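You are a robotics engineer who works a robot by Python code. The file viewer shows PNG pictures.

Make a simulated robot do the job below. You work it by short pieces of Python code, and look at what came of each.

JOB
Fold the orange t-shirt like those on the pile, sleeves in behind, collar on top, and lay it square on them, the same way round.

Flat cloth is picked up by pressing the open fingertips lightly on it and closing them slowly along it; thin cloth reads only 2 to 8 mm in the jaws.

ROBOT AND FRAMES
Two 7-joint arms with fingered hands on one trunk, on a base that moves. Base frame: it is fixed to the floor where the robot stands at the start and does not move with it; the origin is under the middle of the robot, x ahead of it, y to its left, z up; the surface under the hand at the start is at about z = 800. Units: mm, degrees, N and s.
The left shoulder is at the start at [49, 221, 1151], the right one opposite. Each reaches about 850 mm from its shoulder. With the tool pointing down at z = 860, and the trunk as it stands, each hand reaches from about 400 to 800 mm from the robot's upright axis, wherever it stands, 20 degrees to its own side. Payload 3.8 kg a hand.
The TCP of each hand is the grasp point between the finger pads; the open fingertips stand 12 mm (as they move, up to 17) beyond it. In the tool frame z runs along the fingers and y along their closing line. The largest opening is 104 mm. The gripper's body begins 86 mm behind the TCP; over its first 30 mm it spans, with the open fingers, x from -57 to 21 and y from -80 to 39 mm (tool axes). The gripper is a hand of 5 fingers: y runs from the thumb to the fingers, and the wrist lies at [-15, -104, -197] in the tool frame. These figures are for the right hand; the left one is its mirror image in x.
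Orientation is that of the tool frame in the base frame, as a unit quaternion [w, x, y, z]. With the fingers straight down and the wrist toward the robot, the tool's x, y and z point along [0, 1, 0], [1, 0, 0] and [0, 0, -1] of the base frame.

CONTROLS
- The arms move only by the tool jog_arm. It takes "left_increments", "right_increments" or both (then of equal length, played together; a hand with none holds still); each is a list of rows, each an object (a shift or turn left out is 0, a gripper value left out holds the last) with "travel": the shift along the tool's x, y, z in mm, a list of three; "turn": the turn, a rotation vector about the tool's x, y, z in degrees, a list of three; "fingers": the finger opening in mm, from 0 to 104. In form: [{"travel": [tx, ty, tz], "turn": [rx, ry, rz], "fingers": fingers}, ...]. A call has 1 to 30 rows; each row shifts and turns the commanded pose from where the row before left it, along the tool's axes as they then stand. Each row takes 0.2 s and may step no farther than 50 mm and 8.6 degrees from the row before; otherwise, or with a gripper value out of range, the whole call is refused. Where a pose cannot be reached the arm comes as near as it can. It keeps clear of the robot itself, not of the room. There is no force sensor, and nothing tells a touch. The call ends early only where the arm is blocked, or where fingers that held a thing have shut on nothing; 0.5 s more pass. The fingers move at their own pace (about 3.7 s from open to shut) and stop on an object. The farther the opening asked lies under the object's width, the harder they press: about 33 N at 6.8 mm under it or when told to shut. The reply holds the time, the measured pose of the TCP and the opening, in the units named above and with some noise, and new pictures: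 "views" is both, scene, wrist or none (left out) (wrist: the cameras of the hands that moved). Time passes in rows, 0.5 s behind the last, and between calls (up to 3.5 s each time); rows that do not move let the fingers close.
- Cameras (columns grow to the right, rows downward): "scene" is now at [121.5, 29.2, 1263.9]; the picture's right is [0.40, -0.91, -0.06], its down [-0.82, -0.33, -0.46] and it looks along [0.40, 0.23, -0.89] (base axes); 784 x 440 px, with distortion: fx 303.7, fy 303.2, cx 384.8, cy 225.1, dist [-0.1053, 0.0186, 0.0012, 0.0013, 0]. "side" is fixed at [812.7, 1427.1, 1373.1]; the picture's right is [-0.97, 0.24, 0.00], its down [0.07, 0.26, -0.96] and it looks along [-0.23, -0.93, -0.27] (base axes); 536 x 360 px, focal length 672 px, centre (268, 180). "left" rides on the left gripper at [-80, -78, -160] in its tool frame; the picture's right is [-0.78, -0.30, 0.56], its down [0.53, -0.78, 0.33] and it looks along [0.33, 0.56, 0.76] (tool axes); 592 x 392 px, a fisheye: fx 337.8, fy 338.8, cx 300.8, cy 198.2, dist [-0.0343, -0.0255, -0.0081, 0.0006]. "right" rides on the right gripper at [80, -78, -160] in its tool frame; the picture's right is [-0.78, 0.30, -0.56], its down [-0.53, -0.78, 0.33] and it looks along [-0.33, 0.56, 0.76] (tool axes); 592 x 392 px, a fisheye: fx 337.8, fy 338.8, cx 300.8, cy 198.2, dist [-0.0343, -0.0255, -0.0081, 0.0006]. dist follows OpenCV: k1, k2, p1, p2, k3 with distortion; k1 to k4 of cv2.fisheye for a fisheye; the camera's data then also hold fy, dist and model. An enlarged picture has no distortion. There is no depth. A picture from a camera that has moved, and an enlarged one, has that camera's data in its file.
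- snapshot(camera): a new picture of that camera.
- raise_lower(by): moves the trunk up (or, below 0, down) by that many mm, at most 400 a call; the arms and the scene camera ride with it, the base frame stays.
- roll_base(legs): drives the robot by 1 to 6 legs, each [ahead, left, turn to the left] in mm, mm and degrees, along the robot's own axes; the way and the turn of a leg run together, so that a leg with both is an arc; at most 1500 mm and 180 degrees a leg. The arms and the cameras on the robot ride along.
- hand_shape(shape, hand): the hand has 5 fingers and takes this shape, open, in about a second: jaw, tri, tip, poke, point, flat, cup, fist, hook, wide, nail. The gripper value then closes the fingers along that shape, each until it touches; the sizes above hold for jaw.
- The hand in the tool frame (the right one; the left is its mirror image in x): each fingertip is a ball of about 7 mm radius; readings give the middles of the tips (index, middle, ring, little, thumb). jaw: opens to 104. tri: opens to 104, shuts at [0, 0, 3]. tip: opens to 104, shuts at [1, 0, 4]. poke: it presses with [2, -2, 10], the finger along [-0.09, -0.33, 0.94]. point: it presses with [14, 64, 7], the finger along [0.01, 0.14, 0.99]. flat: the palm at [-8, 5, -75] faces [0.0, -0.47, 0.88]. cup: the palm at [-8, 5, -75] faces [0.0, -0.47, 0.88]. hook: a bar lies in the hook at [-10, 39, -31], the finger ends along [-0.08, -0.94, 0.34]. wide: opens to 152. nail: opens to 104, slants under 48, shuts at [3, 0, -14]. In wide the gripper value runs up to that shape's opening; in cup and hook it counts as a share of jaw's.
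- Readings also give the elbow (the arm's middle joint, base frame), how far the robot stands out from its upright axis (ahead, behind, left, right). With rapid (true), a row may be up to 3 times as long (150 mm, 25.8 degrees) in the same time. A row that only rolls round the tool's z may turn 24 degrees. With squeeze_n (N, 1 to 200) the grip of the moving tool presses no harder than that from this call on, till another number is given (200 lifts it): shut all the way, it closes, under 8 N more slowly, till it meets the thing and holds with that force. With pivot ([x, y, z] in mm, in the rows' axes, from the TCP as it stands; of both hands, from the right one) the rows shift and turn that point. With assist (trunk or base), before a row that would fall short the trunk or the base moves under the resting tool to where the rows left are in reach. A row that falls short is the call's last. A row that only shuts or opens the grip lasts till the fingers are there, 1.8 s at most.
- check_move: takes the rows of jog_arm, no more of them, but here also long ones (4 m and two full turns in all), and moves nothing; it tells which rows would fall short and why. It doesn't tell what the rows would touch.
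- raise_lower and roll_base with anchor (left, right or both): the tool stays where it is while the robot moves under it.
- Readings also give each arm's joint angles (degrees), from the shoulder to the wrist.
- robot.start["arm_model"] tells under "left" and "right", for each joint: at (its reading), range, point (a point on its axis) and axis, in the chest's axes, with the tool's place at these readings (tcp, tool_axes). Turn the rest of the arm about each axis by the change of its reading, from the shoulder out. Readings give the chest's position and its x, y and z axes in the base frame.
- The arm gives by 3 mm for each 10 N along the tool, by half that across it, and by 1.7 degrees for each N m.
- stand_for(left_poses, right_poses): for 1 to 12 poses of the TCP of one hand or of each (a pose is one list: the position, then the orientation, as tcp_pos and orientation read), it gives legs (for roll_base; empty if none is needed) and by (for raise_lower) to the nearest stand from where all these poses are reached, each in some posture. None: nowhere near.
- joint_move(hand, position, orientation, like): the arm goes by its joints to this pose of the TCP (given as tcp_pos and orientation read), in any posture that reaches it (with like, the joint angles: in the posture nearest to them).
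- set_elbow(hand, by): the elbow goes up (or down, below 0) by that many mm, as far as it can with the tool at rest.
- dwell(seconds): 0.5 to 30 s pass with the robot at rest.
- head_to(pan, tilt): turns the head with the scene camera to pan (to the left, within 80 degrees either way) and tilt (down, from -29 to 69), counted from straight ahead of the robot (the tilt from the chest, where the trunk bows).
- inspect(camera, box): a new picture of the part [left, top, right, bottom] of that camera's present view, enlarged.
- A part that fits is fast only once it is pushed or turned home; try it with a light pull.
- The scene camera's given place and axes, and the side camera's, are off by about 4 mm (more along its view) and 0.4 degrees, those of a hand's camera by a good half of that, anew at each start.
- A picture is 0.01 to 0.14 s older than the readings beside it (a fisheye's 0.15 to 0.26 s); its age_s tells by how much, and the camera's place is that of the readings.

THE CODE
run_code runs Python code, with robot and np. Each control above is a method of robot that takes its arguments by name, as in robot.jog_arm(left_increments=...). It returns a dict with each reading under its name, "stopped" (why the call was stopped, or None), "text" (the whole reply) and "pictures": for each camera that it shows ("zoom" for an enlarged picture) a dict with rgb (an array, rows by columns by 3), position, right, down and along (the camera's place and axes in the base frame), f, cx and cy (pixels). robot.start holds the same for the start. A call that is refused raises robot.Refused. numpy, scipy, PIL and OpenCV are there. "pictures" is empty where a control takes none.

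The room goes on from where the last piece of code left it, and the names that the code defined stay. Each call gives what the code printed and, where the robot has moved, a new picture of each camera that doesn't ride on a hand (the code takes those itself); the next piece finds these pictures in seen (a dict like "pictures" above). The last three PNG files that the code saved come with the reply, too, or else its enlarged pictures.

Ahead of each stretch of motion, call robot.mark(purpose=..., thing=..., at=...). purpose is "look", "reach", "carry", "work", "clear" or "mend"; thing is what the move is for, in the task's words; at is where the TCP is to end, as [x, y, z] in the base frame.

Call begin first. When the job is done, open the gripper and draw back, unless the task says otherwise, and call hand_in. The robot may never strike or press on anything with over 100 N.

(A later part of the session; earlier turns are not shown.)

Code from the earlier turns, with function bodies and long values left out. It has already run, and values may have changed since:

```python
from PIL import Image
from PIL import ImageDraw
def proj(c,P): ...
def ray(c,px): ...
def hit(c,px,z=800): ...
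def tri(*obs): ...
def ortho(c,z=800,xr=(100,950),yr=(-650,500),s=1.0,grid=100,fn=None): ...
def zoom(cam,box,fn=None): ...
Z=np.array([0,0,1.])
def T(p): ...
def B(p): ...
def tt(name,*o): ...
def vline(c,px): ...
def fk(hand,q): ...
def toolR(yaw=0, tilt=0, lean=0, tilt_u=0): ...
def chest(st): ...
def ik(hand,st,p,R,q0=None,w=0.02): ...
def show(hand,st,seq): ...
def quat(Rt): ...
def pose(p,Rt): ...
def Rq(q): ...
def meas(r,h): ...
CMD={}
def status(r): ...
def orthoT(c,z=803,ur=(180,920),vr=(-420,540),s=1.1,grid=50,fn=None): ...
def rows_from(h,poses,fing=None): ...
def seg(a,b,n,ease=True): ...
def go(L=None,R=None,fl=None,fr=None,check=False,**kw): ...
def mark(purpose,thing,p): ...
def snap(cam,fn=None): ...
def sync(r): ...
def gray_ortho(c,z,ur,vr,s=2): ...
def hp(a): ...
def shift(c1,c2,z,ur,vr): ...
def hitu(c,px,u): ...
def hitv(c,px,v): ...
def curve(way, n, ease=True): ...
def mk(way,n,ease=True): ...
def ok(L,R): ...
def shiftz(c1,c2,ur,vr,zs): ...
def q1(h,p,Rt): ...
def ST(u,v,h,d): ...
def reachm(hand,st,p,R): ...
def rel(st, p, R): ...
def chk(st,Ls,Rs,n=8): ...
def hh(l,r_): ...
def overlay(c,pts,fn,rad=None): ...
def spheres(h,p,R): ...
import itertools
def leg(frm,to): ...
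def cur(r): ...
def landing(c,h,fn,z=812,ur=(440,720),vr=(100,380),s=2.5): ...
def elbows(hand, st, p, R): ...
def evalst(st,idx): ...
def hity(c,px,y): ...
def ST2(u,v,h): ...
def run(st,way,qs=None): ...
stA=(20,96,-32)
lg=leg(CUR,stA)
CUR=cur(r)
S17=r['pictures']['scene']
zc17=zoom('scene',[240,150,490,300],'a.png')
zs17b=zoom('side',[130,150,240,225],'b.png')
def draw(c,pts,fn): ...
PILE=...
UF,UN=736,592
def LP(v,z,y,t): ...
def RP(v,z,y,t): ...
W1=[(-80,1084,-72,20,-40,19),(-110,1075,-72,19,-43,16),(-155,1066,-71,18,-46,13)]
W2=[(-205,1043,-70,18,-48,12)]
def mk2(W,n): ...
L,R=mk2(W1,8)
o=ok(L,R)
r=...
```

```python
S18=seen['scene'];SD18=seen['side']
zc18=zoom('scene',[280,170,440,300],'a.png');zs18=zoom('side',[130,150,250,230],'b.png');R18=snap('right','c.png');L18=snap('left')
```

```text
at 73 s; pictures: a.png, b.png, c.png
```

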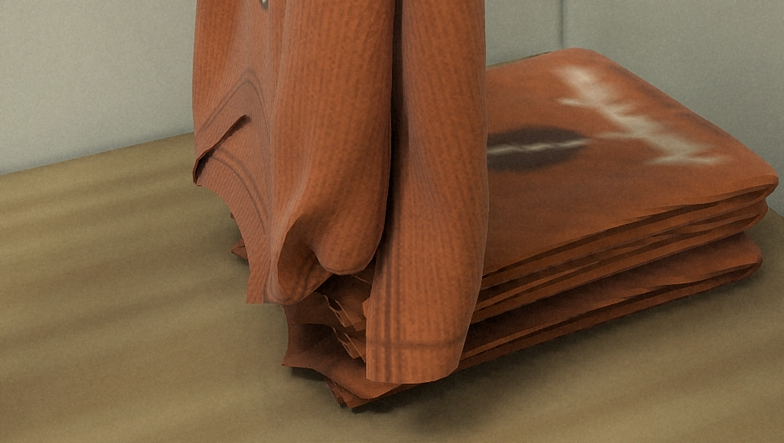

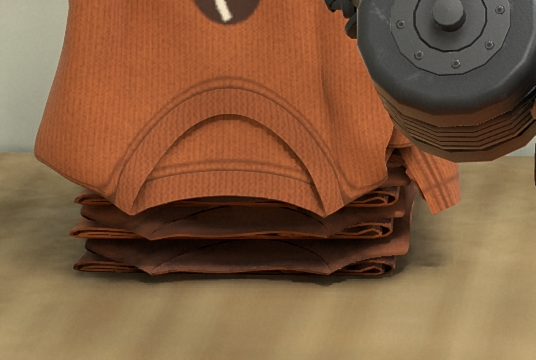

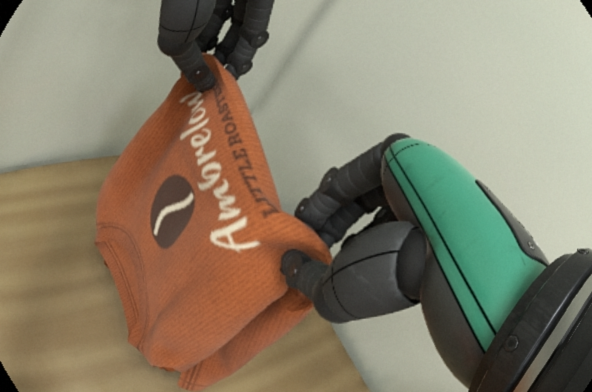

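```python
tt('flap corner',(zc18,(367,378)),(zs18,(433,213)));tt('roll outer',(zc18,(458,370)),(zs18,(460,200)))
tt('near tip',(zc18,(248,303)),(zs18,(326,217)));tt('far tip',(zc18,(194,181)),(zs18,(129,215)))
L=curve([CMD['left'],(np.array([738,-180,1070.]),toolR(-71,18,-6)),(np.array([739,-208,1066.]),toolR(-70,19,-6))],6)
R=curve([CMD['right'],(np.array([594,-175,1071.]),toolR(-49,11,7)),(np.array([595,-203,1068.]),toolR(-52,9,7))],6)
o=ok(L,R);print(o,[hh(a,b)[0] for a,b in zip(L,R)])
st=ST2(*CUR);b,E=elbows('right',st,*R[-1]);print(b,E[:,1].min(),reachm('left',st,*L[-1]))
if 'every' in o and E[:,1].min()>-303:
    mark('carry','orange t-shirt',R[-1][0])
    r=go(L,R)
    zc19=zoom('scene',[280,150,480,300],'a.png');zs19=zoom('side',[130,150,250,230],'b.png');R19=snap('right','c.png')
```

```text
flap corner [ 507.7 -250.1  843.1] [ 555.1 -110.2  843.1] [1.0, 1.0]
roll outer [ 486.6 -278.8  842. ] [ 542.2 -143.4  842. ] [0.2, 0.2]
near tip [ 574.1 -235.1  850.4] [615.4 -78.5 850.4] [0.6, 0.6]
far tip [ 685.6 -264.3  851.5] [730.6 -77.8 851.5] [0.3, 0.3]
every row is in reach [42, 39, 35, 31, 28, 26]
561.8383920259923 -276.13330955819185 608.6102715255413
t 74.4 stopped None
left [ 738.6 -208.8 1065.5] dev [-0.4 -0.8 -0.5] 0.5deg grip 8.3 elbow [ 501.4  123.  1031. ] q [122.7, 14.8, -37.7, 36.6, 73.7, -78.3, -19.7]
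right [ 594.9 -204.4 1067.4] dev [-0.1 -1.4 -0.6] 0.4deg grip 9.2 elbow [ 217.3 -274.1 1117. ] q [145.1, 3.4, -84.1, 63.3, -108.8, 96.2, -102.8]
base [16.7 89.8] -31.6 chest [ 87.4  51.6 972.7] 22.7
at 77 s; pictures: scene, side, a.png, b.png, c.png
```

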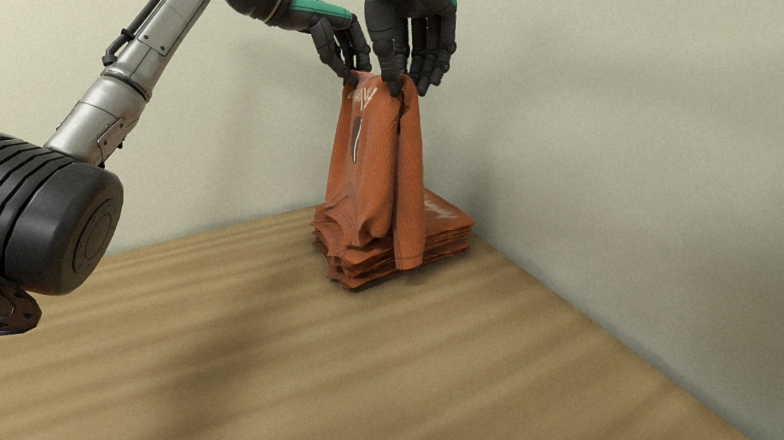

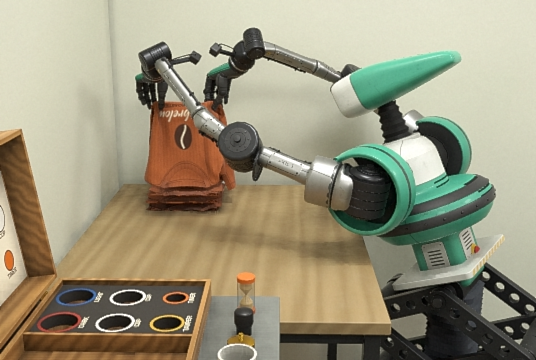

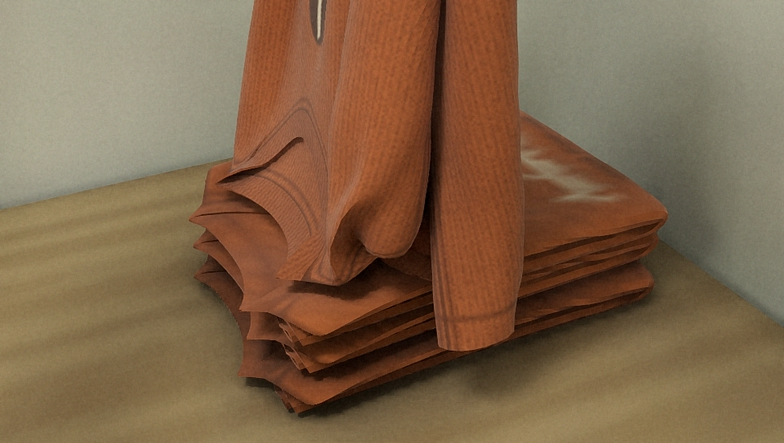

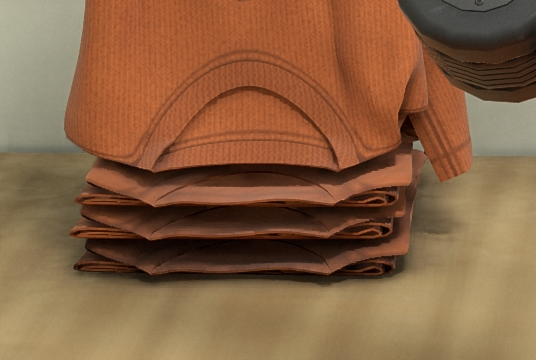

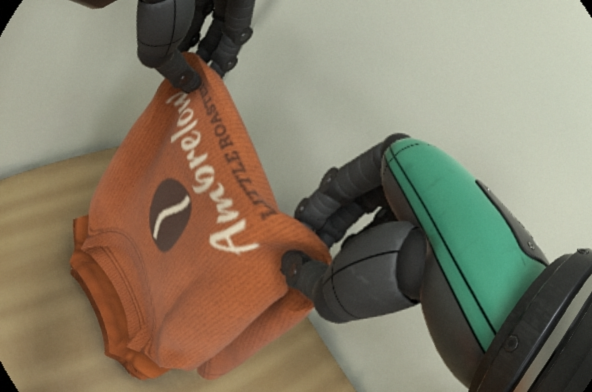

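```python
UF,UN=739,595
def LP(v,z,y,t): return (np.array([UF,v-3,z]),toolR(y,t,-6))
def RP(v,z,y,t): return (np.array([UN,v,z+1.]),toolR(y,t,7))
W1=[(-196,1092,-70,20,-51,11),(-130,1102,-72,20,-46,15),(-55,1096,-73,18,-42,18),(-36,1066,-73,17,-42,18)]
L,R=mk2(W1,14);o=ok(L,R);print(o,min(hh(a,b)[0] for a,b in zip(L,R)))
if 'every' in o:
    mark('mend','orange t-shirt',R[-1][0])
    r=go(L,R)
    zc20=zoom('scene',[220,150,450,310],'a.png');zs20=zoom('side',[125,150,255,240],'b.png');R20=snap('right','c.png')
```

```text
every row is in reach 27
t 85.0 stopped None
left [ 738.5  -39.  1066.2] dev [-0.5 -0.   0.2] 0.1deg grip 8.3 elbow [526.1 235.3 986. ] q [113.2, 37.4, -29.7, 60.1, 83.1, -93.4, -19.6]
right [ 594.9  -36.7 1067.1] dev [-0.1 -0.7  0.1] 0.2deg grip 9.2 elbow [ 230.9 -190.6 1137. ] q [152.2, -12.3, -85.4, 64.9, -108.0, 93.4, -93.5]
base [16.7 89.8] -31.6 chest [ 87.4  52.  973. ] 22.7
at 86 s; pictures: scene, side, a.png, b.png, c.png
```

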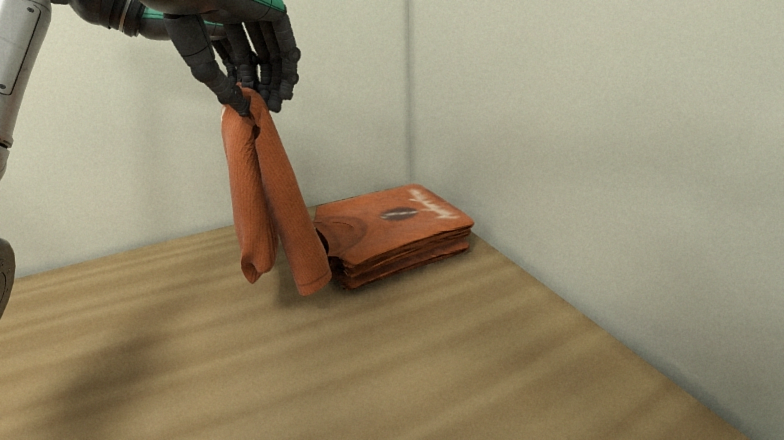

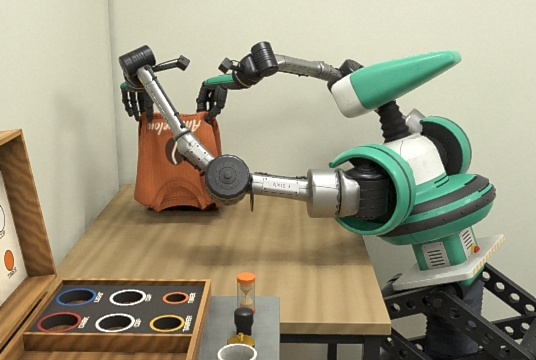

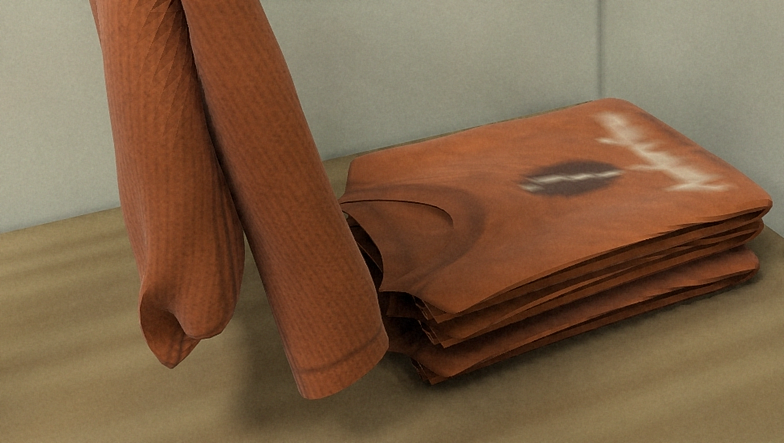

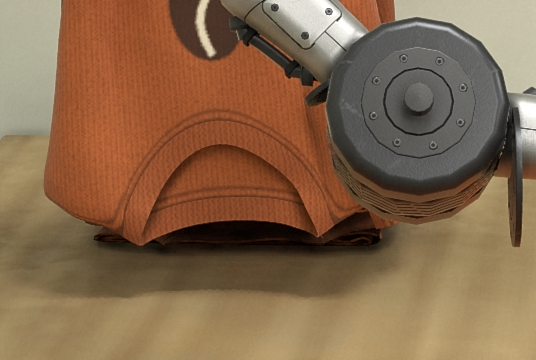

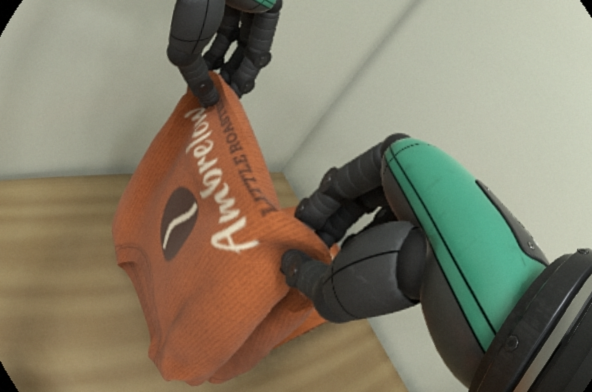

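```python
print(hitu(zc20,(386,350),568),hitu(zc20,(305,399),574))
W1=[(-48,1050,-73,17,-42,18),(-95,1050,-72,18,-44,16),(-150,1048,-71,18,-47,13)]
L,R=mk2(W1,10);o=ok(L,R);print(o,min(hh(a,b)[0] for a,b in zip(L,R)))
if 'every' in o:
    mark('carry','orange t-shirt',R[-1][0])
    r=go(L,R)
    zc21=zoom('scene',[260,150,480,310],'a.png');zs21=zoom('side',[125,150,255,240],'b.png');R21=snap('right','c.png')
```

```text
[568.  -84.5 848.8] [574.  -42.4 830. ]
every row is in reach 43
t 88.3 stopped None
left [ 738.6 -154.  1047.6] dev [-0.4 -1.  -0.4] 0.3deg grip 8.3 elbow [521.2 168.8 992.1] q [114.6, 24.6, -34.2, 52.4, 75.8, -83.2, -17.0]
right [ 595.2 -150.6 1048.2] dev [ 0.2 -0.6 -0.8] 0.3deg grip 9.2 elbow [ 217.  -264.8 1125. ] q [147.3, 1.9, -88.0, 71.5, -107.1, 92.2, -96.4]
base [16.7 89.8] -31.6 chest [ 87.3  51.6 973. ] 22.7
at 89 s; pictures: scene, side, a.png, b.png, c.png
```

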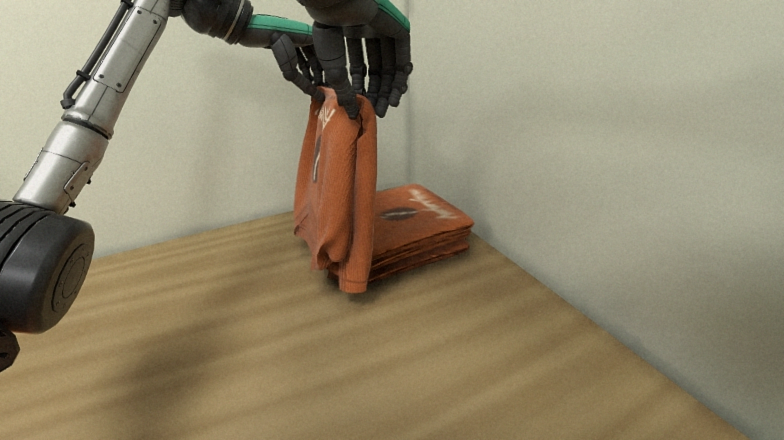

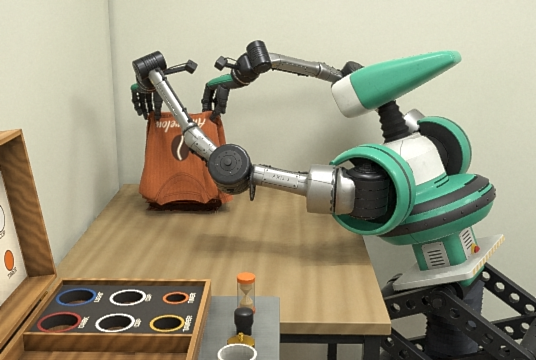

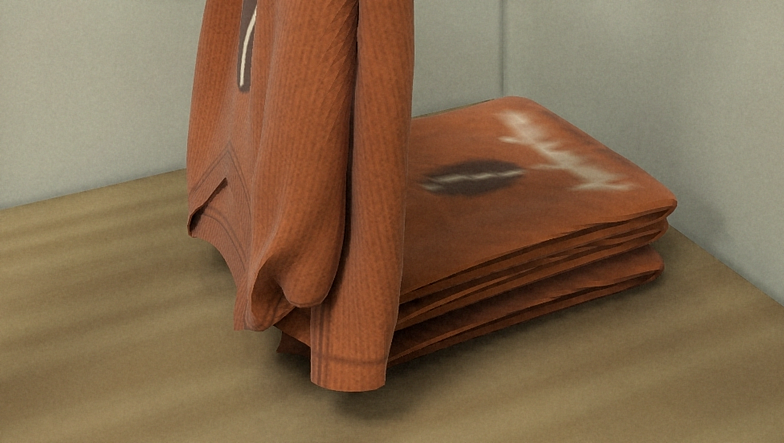

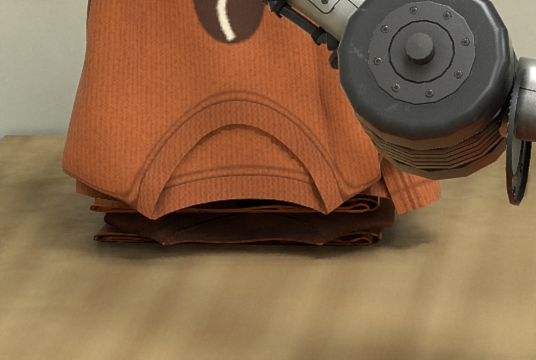

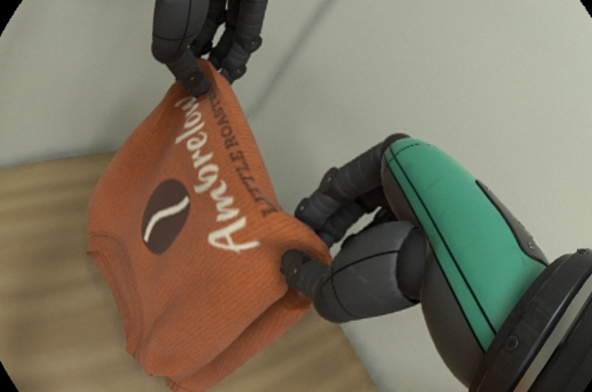

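```python
tt('flap corner',(zc21,(311,380)),(zs21,(398,214)));tt('roll outer',(zc21,(385,383)),(zs21,(440,198)))
L=curve([CMD['left'],(np.array([745,-182,1043.]),toolR(-70,19,-6)),(np.array([747,-213,1031.]),toolR(-69,20,-6))],6)
R=curve([CMD['right'],(np.array([601,-180,1044.]),toolR(-48,12,7)),(np.array([603,-212,1032.]),toolR(-49,12,7))],6)
o=ok(L,R);print(o,[hh(a,b)[0] for a,b in zip(L,R)])
st=ST2(*CUR);b,E=elbows('right',st,*R[-1]);print(b,E[:,1].min(),reachm('left',st,*L[-1]))
if 'every' in o and E[:,1].min()>-306:
    mark('carry','orange t-shirt',R[-1][0])
    r=go(L,R)
    zc22=zoom('scene',[270,150,490,310],'a.png');zs22=zoom('side',[125,150,255,240],'b.png');R22=snap('right','c.png')
```

```text
flap corner [ 521.9 -237.4  830.8] [565.6 -94.2 830.8] [1.5, 1.5]
roll outer [ 490.3 -260.2  833.7] [ 540.9 -124.4  833.7] [0.1, 0.1]
every row is in reach [41, 39, 37, 35, 34, 33]
538.8828802600236 -301.81071975491744 598.2815372287647
t 90.5 stopped None
left [ 747.3 -213.5 1031.2] dev [ 0.3 -0.5  0.2] 0.4deg grip 8.3 elbow [510.9 129.5 998.1] q [116.0, 16.9, -36.2, 43.6, 71.8, -75.4, -17.9]
right [ 603.4 -212.8 1031.3] dev [ 0.4 -0.8 -0.7] 0.2deg grip 9.2 elbow [ 208.4 -295.1 1111.9] q [144.4, 7.9, -90.2, 72.2, -108.7, 89.1, -99.0]
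base [16.7 89.8] -31.6 chest [ 87.4  51.8 973. ] 22.7
at 91 s; pictures: scene, side, a.png, b.png, c.png
```

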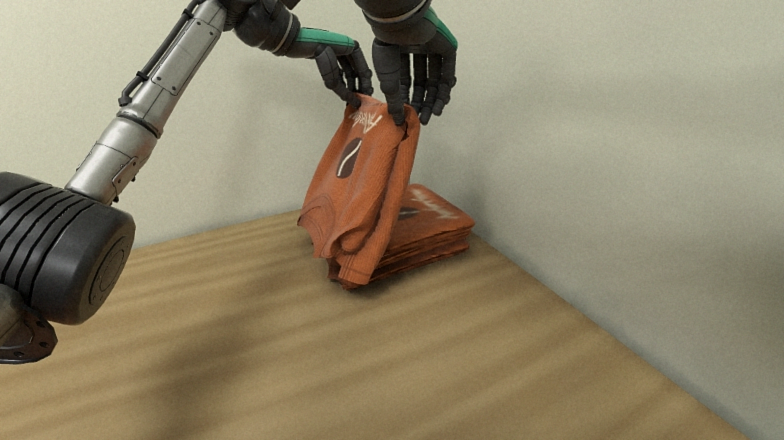

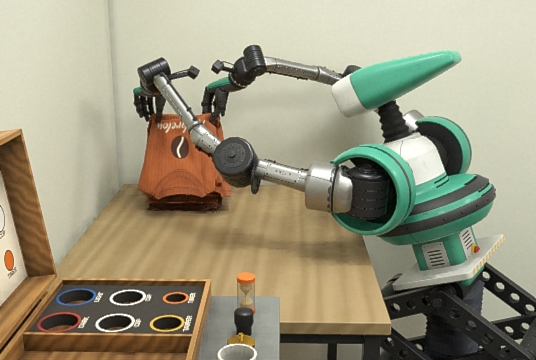

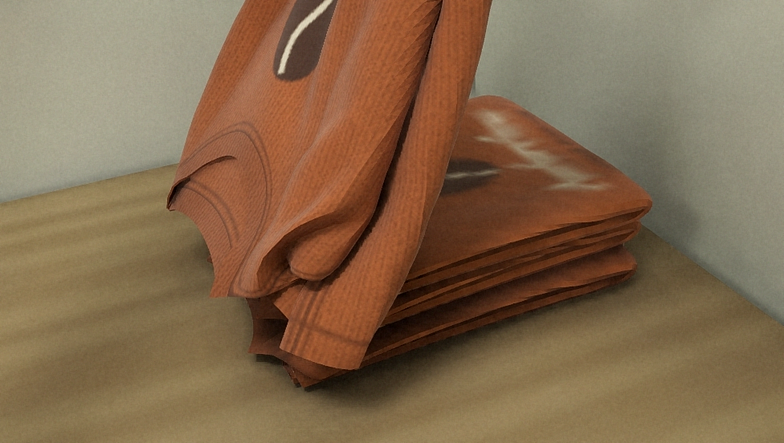

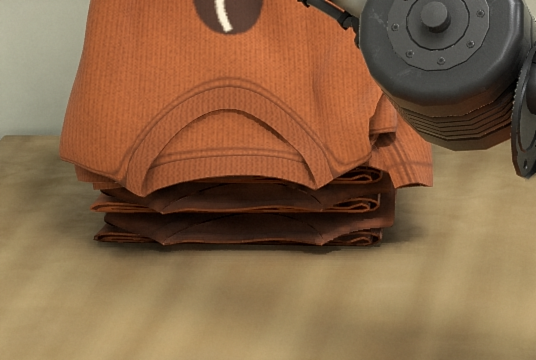

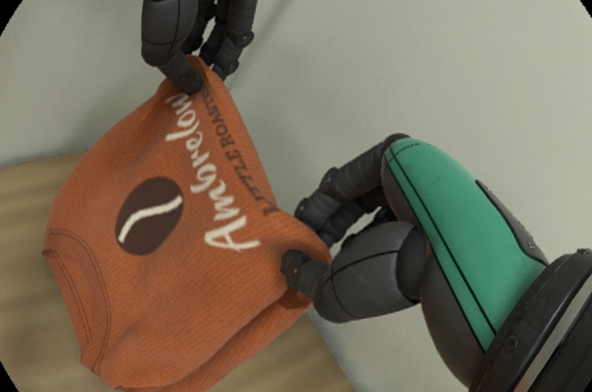

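```python
QL=r['left_joint angles'];QR=r['right_joint angles']
stB=(24,90,-43.5)
UF,UN=741,597
END=[(CMD['left'],CMD['right']),(LP(-255,990,-70,13),RP(-255,990,-53,8)),(LP(-285,945,-70,8),RP(-285,945,-57,5)),(LP(-303,902,-70,5),RP(-303,902,-59,3))]
run(ST2(*stB),END)
lg=leg(CUR,stB);print(lg)
```

```text
v-212 L 555 e0 R 578 e0 [ 144.  -11.  -87.   55. -107.   84. -105.] elb [ 189. -251. 1106.] worst -257.0 10 hh 33
  v-255 L 577 e0 R 572 e0 [ 140.   -7.  -90.   58. -107.   84. -103.] elb [ 185. -278. 1090.] worst -285.0 18 hh 28
  v-285 L 594 e0 R 572 e0 [ 136.   -5.  -92.   58. -108.   83. -101.] elb [ 187. -293. 1070.] worst -299.0 22 hh 24
  v-303 L 602 e0 R 570 e0 [ 132.   -3.  -94.   59. -109.   81.  -98.] elb [ 188. -305. 1051.] worst -310.0 23 hh 23
[5.565666800472357, 4.666119937469956, -11.899999999999999]
at 91 s; pictures: none, as the robot has not moved
```

```python
stB=(26,100,-45)
run(ST2(*stB),END)
b,E=elbows('right',ST2(*stB),*CMD['right'])
if b<598:
    mark('carry','orange t-shirt',CMD['right'][0])
    r=robot.roll_base(legs=[leg(CUR,stB)],anchor='both'); status(r); CUR=cur(r); print([l for l in r['text'].split('\n') if 'short' in l or 'bump' in l or 'stands out' in l])
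    S23=r['pictures']['scene'];zs23=zoom('side',[125,120,285,240],'b.png')
```

```text
v-212 L 553 e0 R 581 e0 [ 144.  -13.  -87.   53. -107.   83. -107.] elb [ 185. -240. 1105.] worst -245.0 6 hh 33
  v-255 L 576 e0 R 577 e0 [ 140.   -8.  -89.   55. -107.   83. -105.] elb [ 182. -267. 1088.] worst -273.0 16 hh 28
  v-285 L 593 e0 R 577 e0 [ 136.   -7.  -92.   55. -108.   82. -103.] elb [ 184. -281. 1068.] worst -286.0 20 hh 24
  v-303 L 601 e0 R 575 e0 [ 132.   -5.  -94.   56. -109.   80. -101.] elb [ 185. -292. 1049.] worst -297.0 21 hh 23
t 93.4 stopped stopped in leg 1: the robot was blocked (the scanner: something stands in the base's way); the commanded pose is now the measured one
left [ 747.  -213.4 1031.5] dev [-0.  -0.4  0.5] 0.2deg grip 8.3 elbow [516.5 131.3 992.1] q [114.7, 19.2, -35.5, 46.4, 71.7, -75.9, -16.6]
right [ 603.3 -212.5 1031.4] dev [ 0.3 -0.5 -0.6] 0.1deg grip 9.2 elbow [ 206.2 -290.5 1112.2] q [144.3, 5.9, -90.0, 70.5, -108.6, 88.6, -99.6]
base [17.8 96.1] -33.0 chest [ 86.5  51.5 972.8] 22.6
['stands out: [830.0, 360.0, 370.0, 330.0]']
at 93 s; pictures: scene, side, b.png
```

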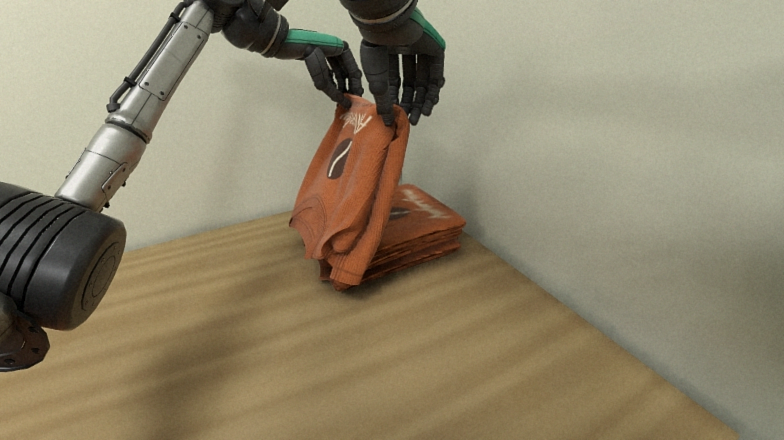

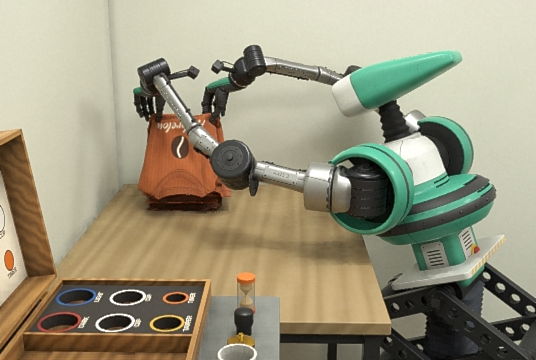

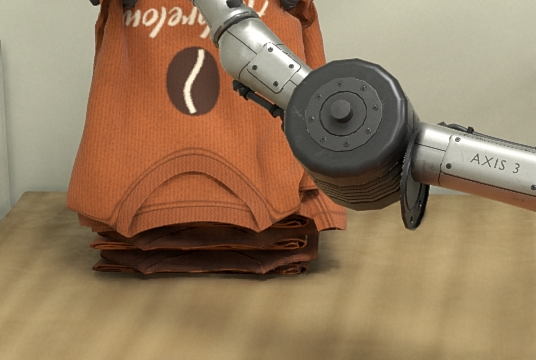

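```python
print(r['text'])
sync(r)
mark('look','floor around the base',CMD['right'][0])
a=robot.head_to(pan=0,tilt=62);Sd=a['pictures']['scene'];Image.fromarray(Sd['rgb']).save('a.png')
orthoT(Sd,0,(-400,600),(-600,750),0.7,100,'b.png')
zoom('side',[330,180,536,360],'c.png')
```

```text
clock: 93.4
left_tcp_pos: [666.3, -399.5, 1031.5]
left_orientation: [0.177, 0.982, 0.042, -0.043]
left_grip_width: 8.3
left_shape: jaw
left_fingertips: [[-6.2, 14.0, 5.2], [11.2, 12.6, 4.1], [27.7, 6.3, 1.2], [41.6, 8.6, -11.6], [-1.4, -3.4, 0.1]]
left_joint angles: [114.7, 19.2, -35.5, 46.4, 71.7, -75.9, -16.6]
left_elbow: [532.9, -6.9, 992.1]
right_tcp_pos: [527.7, -361.4, 1031.4]
right_orientation: [0.088, 0.966, 0.23, 0.082]
right_grip_width: 9.2
right_shape: jaw
right_fingertips: [[6.1, 14.9, 4.1], [-10.9, 11.6, 4.9], [-28.3, 6.4, 1.3], [-42.3, 8.8, -11.8], [3.0, -3.3, 0.0]]
right_joint angles: [144.3, 5.9, -90.0, 70.5, -108.6, 88.6, -99.6]
right_elbow: [124.0, -334.0, 1112.2]
trunk travel left (down, up): [-66.0, 390.0]
robot x, y, heading: [42.1, 88.2, -48.0]
stands out: [830.0, 360.0, 370.0, 330.0]
chest position: [96.9, 27.4, 972.8]
chest axes: [[0.6179, -0.6855, -0.385], [0.7428, 0.6695, 0.0002], [0.2576, -0.2861, 0.9229]]
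head pan, tilt: [7.9, 8.0]
stopped in leg 1: the robot was blocked (the scanner: something stands in the base's way); the commanded pose is now the measured one
at 95 s; pictures: scene, side, a.png, b.png, c.png
```

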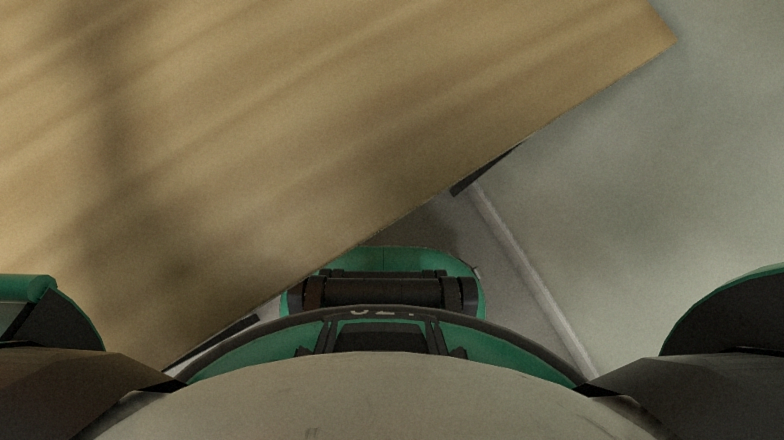

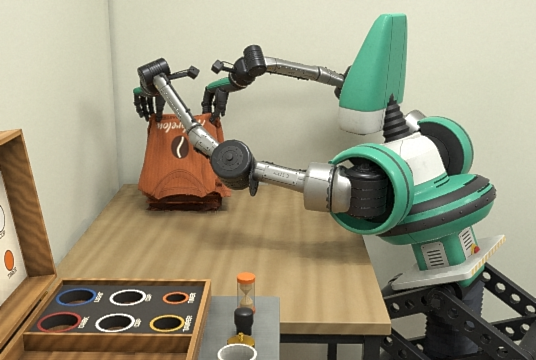

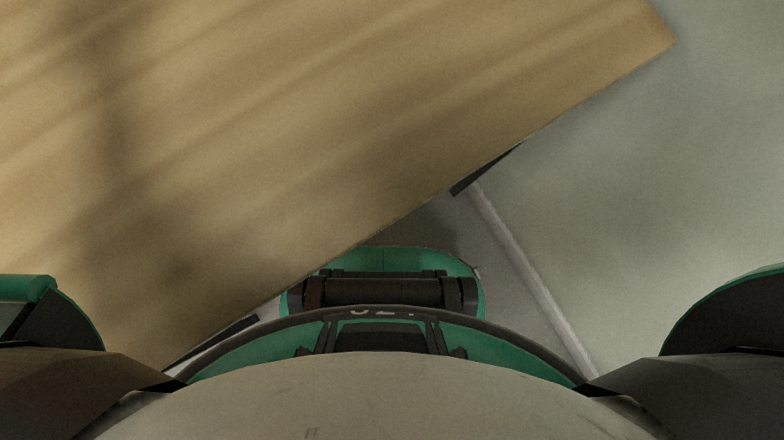

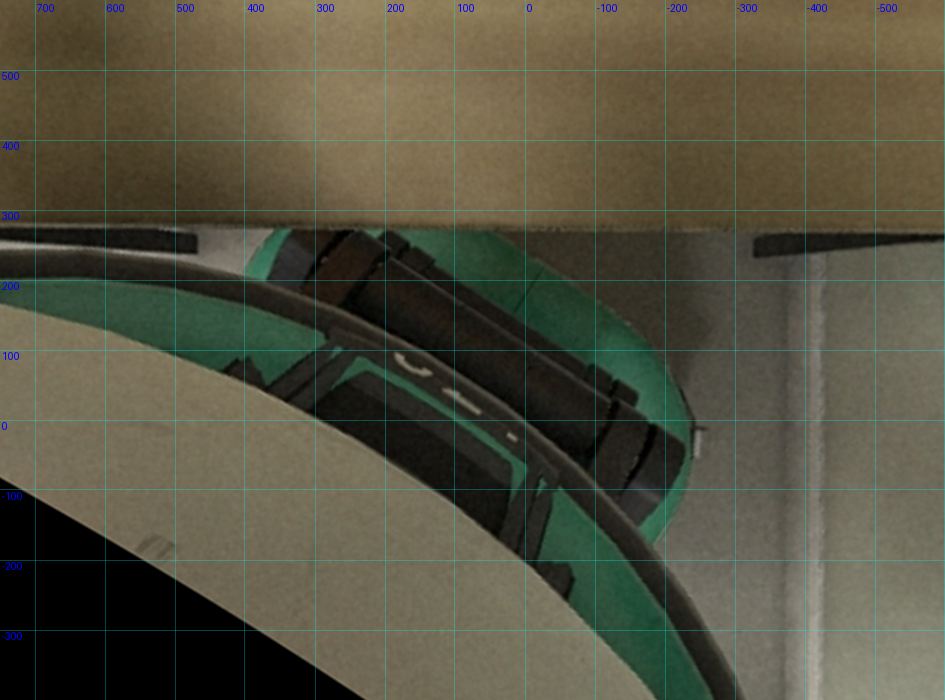

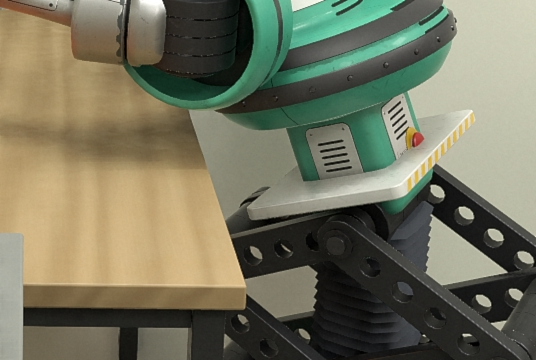

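```python
zp=zoom('side',[330,180,536,360])
for w in (110,125,140,155):
    print(w,'rear-left',hity(zp,(403,197),w),'rear-right',hity(zp,(473,112),-w),'front-left',hity(zp,(249,212),w))
    x,y,z=hity(zp,(249,212),w);h=np.radians(CUR[2]);print('   corner u',round(CUR[0]+x*np.cos(h)-y*np.sin(h)))
st=ST2(*CUR)
def elb_at(st,p,R,ph):
    c,C=chest(st); sh=c+C@np.array([39.6,-221.1,0]); w=np.array(p)+R@np.array([-15,-104,-197.]); b=np.linalg.norm(w-sh)
    a=(w-sh)/b; x=(294**2-329**2+b*b)/(2*b); off=np.sqrt(294**2-x*x)
    e1=np.cross(a,Z);e1/=np.linalg.norm(e1);e2=np.cross(a,e1);e2*=np.sign(e2[2]); ph=np.radians(ph)
    return sh+a*x+off*(np.cos(ph)*e1+np.sin(ph)*e2)
print('now',[(ph,elb_at(st,*CMD['right'],ph).round(0)) for ph in (0,15,30,45,60)])
res=[]
for yl,tl,ll,yr,tr,lr in itertools.product((-72,-66,-60,-54),(10,14,18,22,26),(0,-6),(-72,-66,-60,-54),(-6,0,6),(7,14)):
    l=(np.array([738,-306,902.]),toolR(yl,tl,ll));r_=(np.array([594,-303,903.]),toolR(yr,tr,lr))
    a=reachm('left',st,*l)
    if a>606: continue
    cl=hh(l,r_)[0]
    if cl<14: continue
    ev=[round(elb_at(st,*r_,ph)[1]) for ph in (15,35,50)]
    res.append((round(tl*1.5+(yl+86)+abs(yr+62)+abs(tr)+max(0,-295-ev[2])*2),(yl,tl,ll,yr,tr,lr),round(a),cl,ev))
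for x in sorted(res)[:10]: print(x)
```

```text
110 rear-left (-89, 110, 771) rear-right (-100, -110, 803) front-left (88, 110, 707)
   corner u 152
125 rear-left (-93, 125, 777) rear-right (-96, -125, 797) front-left (81, 125, 715)
   corner u 154
140 rear-left (-97, 140, 784) rear-right (-93, -140, 792) front-left (75, 140, 722)
   corner u 157
155 rear-left (-102, 155, 791) rear-right (-89, -155, 787) front-left (69, 155, 729)
   corner u 160
now [(0, array([ 227., -295., 1069.])), (15, array([ 209., -290., 1105.])), (30, array([ 192., -276., 1138.])), (45, array([ 177., -252., 1166.])), (60, array([ 165., -221., 1187.]))]
(45, (-72, 18, 0, -66, 0, 14), 602, 15, [-349, -322, -292])
(47, (-72, 18, 0, -60, 0, 14), 602, 19, [-356, -329, -297])
(49, (-72, 22, -6, -60, 0, 7), 604, 14, [-338, -313, -285])
(49, (-72, 22, 0, -60, 0, 7), 592, 14, [-338, -313, -285])
(51, (-72, 18, 0, -66, -6, 14), 602, 23, [-346, -321, -292])
(51, (-72, 22, -6, -66, 0, 14), 604, 27, [-349, -322, -292])
(51, (-72, 22, 0, -66, 0, 14), 592, 23, [-349, -322, -292])
(53, (-72, 18, 0, -60, -6, 14), 602, 25, [-352, -326, -297])
(53, (-72, 22, -6, -60, 0, 14), 604, 32, [-356, -329, -297])
(53, (-72, 22, 0, -60, 0, 14), 592, 27, [-356, -329, -297])
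at 95 s; pictures: 350_zoom.png
```

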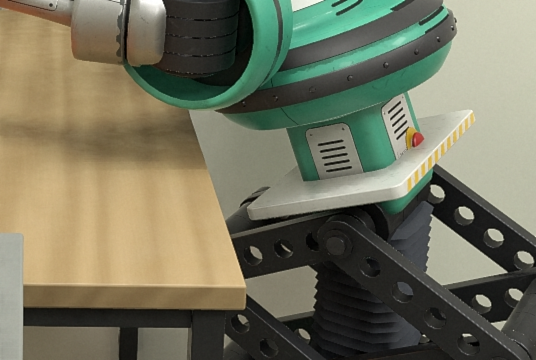

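```python
mark('carry','orange t-shirt',CMD['right'][0])
robot.head_to(pan=6,tilt=8)
r=robot.set_elbow(hand='right',by=70); status(r); print([l for l in r['text'].split('\n') if 'elbow' in l or 'short' in l])
QL=r['left_joint angles'];QR=r['right_joint angles']
UF,UN=740,596
def LP2(u,v,z,y,t,l): return (np.array([u,v,z],float),toolR(y,t,l))
WL=[LP2(745,-256,990,-70,20,-4),LP2(742,-286,947,-71,20,-2),LP2(739,-306,905,-71,19,0)]
WR=[LP2(601,-254,991,-55,7,9),LP2(598,-283,948,-60,3,12),LP2(595,-303,906,-63,0,13)]
L=curve([CMD['left']]+WL,12);R=curve([CMD['right']]+WR,12)
print(ok(L,R),[hh(a,b)[0] for a,b in zip(L,R)],[round(reachm('left',ST2(*CUR),*l)) for l in WL])
```

```text
t 98.0 stopped None
left [ 747.4 -213.5 1030.9] dev [ 0.4 -0.1 -0.6] 0.1deg grip 8.3 elbow [516.5 131.3 992.1] q [114.5, 19.2, -35.5, 46.4, 71.7, -75.8, -16.6]
right [ 604.1 -212.5 1030.5] dev [ 0.8  0.  -0.9] 0.0deg grip 9.2 elbow [ 170.6 -239.  1179.9] q [164.4, 0.5, -119.2, 70.5, -79.5, 69.8, -98.1]
base [17.9 96.1] -33.0 chest [ 86.8  51.7 973.9] 22.6
['left_elbow: [532.9, -6.9, 992.1]', 'right_elbow: [102.9, -275.0, 1179.9]']
every row is in reach [30, 27, 24, 20, 18, 17, 16, 16, 16, 16, 16, 16] [599, 599, 599]
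at 99 s; pictures: scene, side
```

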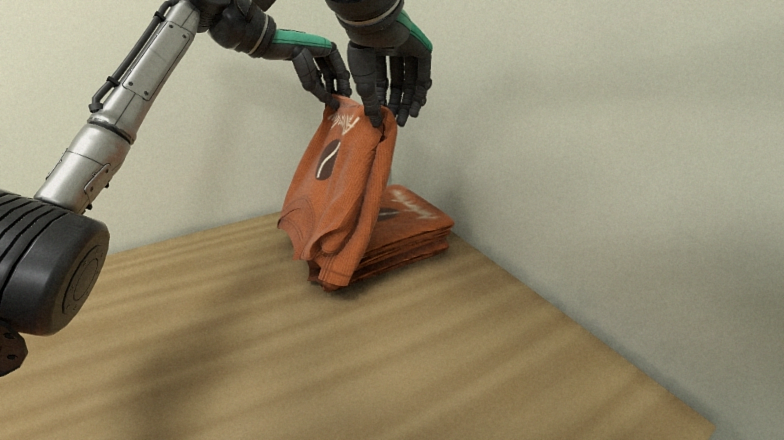

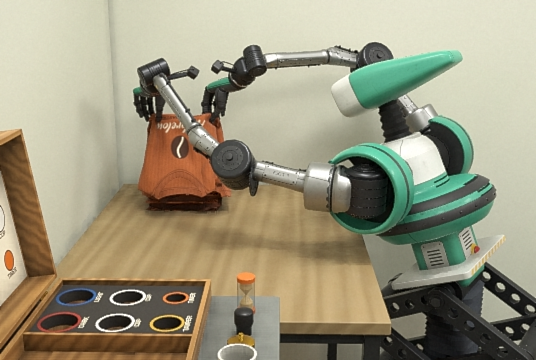

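```python
L=curve([CMD['left'],WL[0]],5);R=curve([CMD['right'],WR[0]],5)
mark('carry','orange t-shirt',WR[1][0])
r=go(L,R)
if T(r['right_elbow'])[1]>-275 and r['stopped'] is None:
    L=seg(CMD['left'],WL[1],4);R=seg(CMD['right'],WR[1],4)
    if 'every' in ok(L,R): r=go(L,R)
zc24=zoom('scene',[260,120,490,310],'a.png');zs24=zoom('side',[125,130,265,230],'b.png');R24=snap('right','c.png');L24=snap('left')
```

```text
t 100.4 stopped None
left [ 744.6 -256.3  990. ] dev [-0.4 -0.3  0. ] 0.3deg grip 8.3 elbow [510.9 110.  976. ] q [111.7, 15.2, -37.8, 44.9, 69.1, -69.9, -17.6]
right [ 601.3 -254.1  990.6] dev [ 0.3 -0.1 -0.4] 0.1deg grip 9.2 elbow [ 183.7 -291.4 1138.3] q [152.5, 8.1, -109.5, 71.8, -91.5, 77.0, -93.8]
base [17.8 96.1] -33.0 chest [ 86.6  51.4 972.7] 22.7
at 101 s; pictures: scene, side, a.png, b.png, c.png
```

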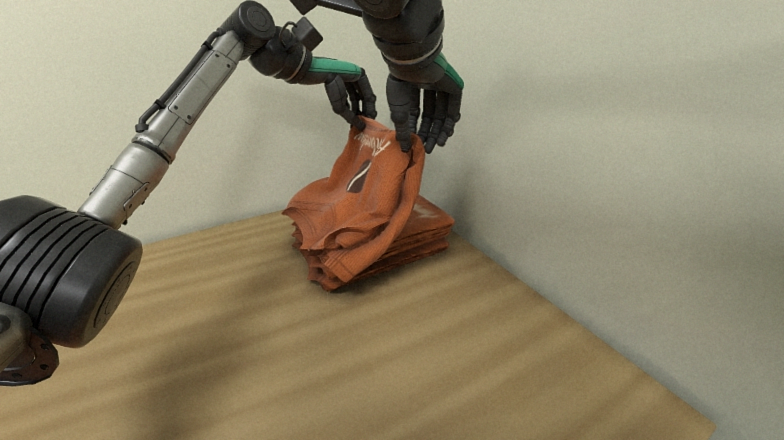

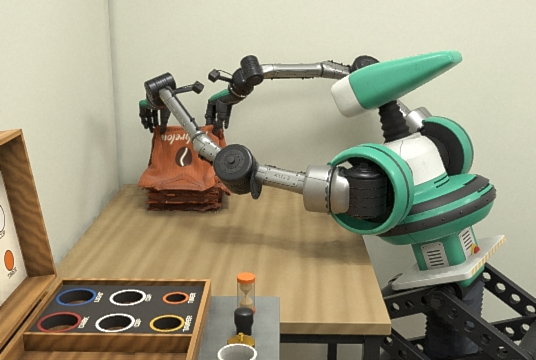

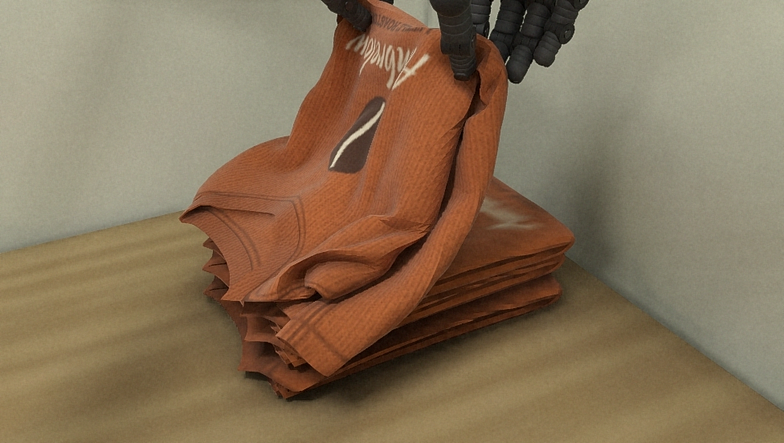

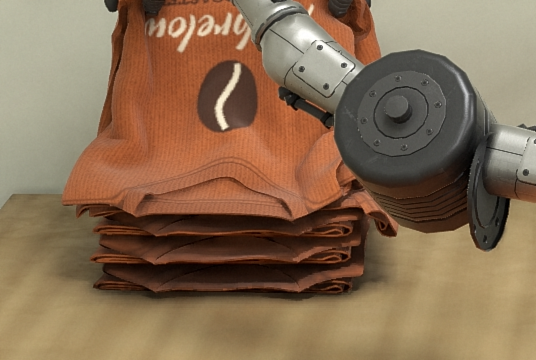

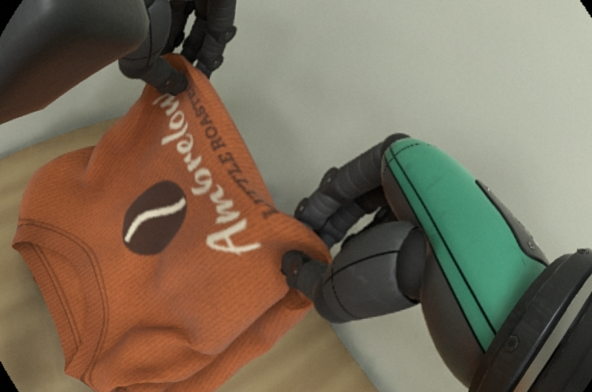

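```python
st=ST2(*CUR)
def roll_ik(h,q,poses):
    out=[]
    for p,R_ in poses:
        q,e,el,w=ik(h,st,p,R_,q); out.append((q,el,e))
    return out
o=roll_ik('right',np.array([164.4,0.5,-119.2,70.5,-79.5,69.8,-98.1]),seg((np.array([603.3,-212.5,1031.4]),toolR(-49,12,7)),WR[0],8))
print('model of last chunk',o[-1][0].round(0),o[-1][1].round(0))
res=[]
for yl,tl,ll,yr,tr,lr in itertools.product((-78,-72,-66),(16,20,24,28),(0,-6,-12),(-78,-72,-66,-60),(-6,0,6,12,18),(0,7,14)):
    l=(np.array([737,-306,905.]),toolR(yl,tl,ll));r_=(np.array([594,-303,906.]),toolR(yr,tr,lr))
    a=reachm('left',st,*l)
    if a>608: continue
    cl=hh(l,r_)[0]
    if cl<11: continue
    ev=[round(elb_at(st,*r_,ph)[1]) for ph in (25,40,55)]
    res.append((round(0.7*tl+0.3*(yl+86)+0.3*abs(yr+62)+0.5*abs(tr)+max(0,-290-ev[1])),(yl,tl,ll,yr,tr,lr),round(a),cl,ev))
for x in sorted(res)[:10]: print(x)
```

```text
model of last chunk [ 161.    4. -122.   71.  -79.   69.  -95.] [ 173. -262. 1164.]
(20, (-78, 24, 0, -66, 0, 0), 599, 11, [-297, -278, -253])
(22, (-78, 24, 0, -72, 0, 0), 599, 15, [-287, -269, -245])
(22, (-78, 24, 0, -72, 0, 7), 599, 22, [-310, -289, -261])
(22, (-72, 20, 0, -66, -6, 0), 597, 14, [-292, -275, -252])
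(22, (-72, 24, 0, -66, 0, 0), 587, 13, [-297, -278, -253])
(23, (-78, 24, 0, -66, -6, 0), 599, 25, [-292, -275, -252])
(23, (-78, 24, 0, -60, -6, 0), 599, 21, [-300, -282, -258])
(23, (-78, 28, -6, -66, 0, 0), 605, 19, [-297, -278, -253])
(23, (-78, 28, -6, -60, 0, 0), 605, 20, [-307, -287, -259])
(23, (-78, 28, 0, -66, 0, 0), 591, 23, [-297, -278, -253])
at 101 s; pictures: none, as the robot has not moved
```

```python
WL=[LP2(743,-272,972,-73,21,-2),LP2(740,-290,945,-75,22,0),LP2(738,-306,908,-75,22,0)]
WR=[LP2(599,-269,973,-62,-1,5),LP2(596,-287,946,-66,-5,2),LP2(594,-303,909,-67,-5,1)]
L=curve([CMD['left']]+WL,12);R=curve([CMD['right']]+WR,12)
print(ok(L,R));print('hh',[hh(a,b)[0] for a,b in zip(L,R)]);print('Lreach',[round(reachm('left',st,*l)) for l in L]);print('elbow20',[round(elb_at(st,*x,20)[1]) for x in R])
print('hand v min',[round(min(p[1]-r_ for p,r_,n in spheres('right',*x))) for x in R[-3:]],[round(min(p[1]-r_ for p,r_,n in spheres('left',*x))) for x in L[-3:]])
L=curve([CMD['left']]+WL[:2],7);R=curve([CMD['right']]+WR[:2],7)
if 'every' in ok(L,R) and min(hh(a,b)[0] for a,b in zip(L,R))>=10 and min(elb_at(st,*x,25)[1] for x in R)>-305:
    mark('carry','orange t-shirt',WR[1][0])
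    r=go(L,R)
    zc25=zoom('scene',[260,120,490,310],'a.png');zs25=zoom('side',[125,130,265,230],'b.png');R25=snap('right','c.png');L25=snap('left')
```

```text
every row is in reach
hh [14, 9, 7, 8, 10, 14, 17, 17, 17, 17, 17, 17]
Lreach [599, 599, 600, 600, 599, 599, 598, 598, 599, 599, 599, 599]
elbow20 [-305, -299, -292, -287, -287, -286, -285, -289, -292, -295, -297, -299]
hand v min [-364, -366, -368] [-347, -349, -351]
at 101 s; pictures: scene, side
```

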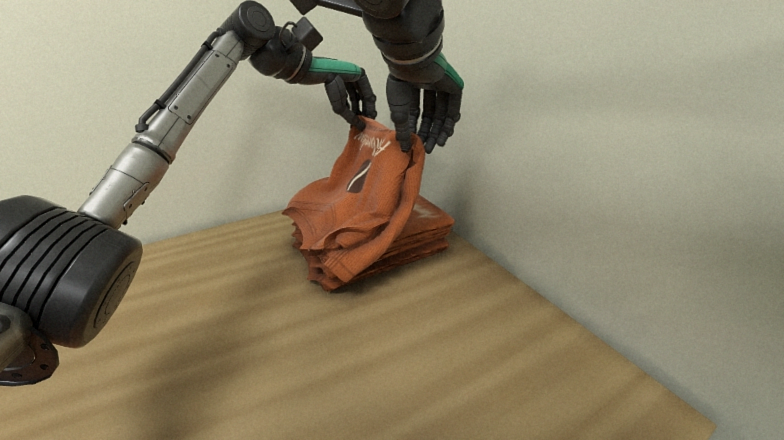

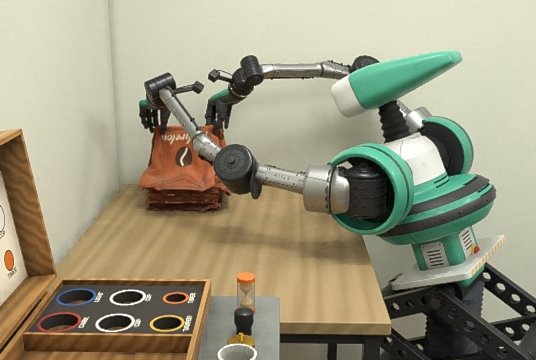

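```python
WL=[LP2(743,-272,972,-73,24,-6),LP2(740,-290,945,-75,23,-2),LP2(738,-306,908,-75,22,0)]
WR=[LP2(599,-269,973,-63,-4,9),LP2(596,-287,946,-67,-6,3),LP2(594,-303,909,-67,-5,1)]
L=curve([CMD['left']]+WL[:2],8);R=curve([CMD['right']]+WR[:2],8)
cl=[hh(a,b)[0] for a,b in zip(L,R)];ev=[round(elb_at(st,*x,28)[1]) for x in R]
print(ok(L,R),cl,ev,[round(reachm('left',st,*l)) for l in L])
if 'every' in ok(L,R) and min(cl)>=14 and min(ev)>-303:
    mark('carry','orange t-shirt',WR[1][0])
    r=go(L,R)
    zc25=zoom('scene',[260,120,490,310],'a.png');zs25=zoom('side',[125,130,265,230],'b.png');R25=snap('right','c.png');L25=snap('left')
```

```text
every row is in reach [17, 17, 24, 27, 24, 23, 22, 22] [-297, -295, -291, -288, -285, -283, -280, -279] [599, 600, 600, 601, 601, 600, 600, 600]
t 102.7 stopped None
left [ 739.6 -290.3  945. ] dev [-0.4 -0.3  0. ] 0.2deg grip 8.1 elbow [505.8  98.5 949.2] q [106.3, 12.5, -36.7, 44.5, 70.1, -63.5, -24.5]
right [ 596.3 -286.4  945.4] dev [ 0.3  0.6 -0.6] 0.3deg grip 9.2 elbow [ 220.1 -276.5 1104. ] q [144.7, 1.9, -110.4, 53.4, -83.8, 87.8, -98.0]
base [17.8 96.1] -33.0 chest [ 86.6  51.4 972.7] 22.7
at 103 s; pictures: scene, side, a.png, b.png, c.png
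```

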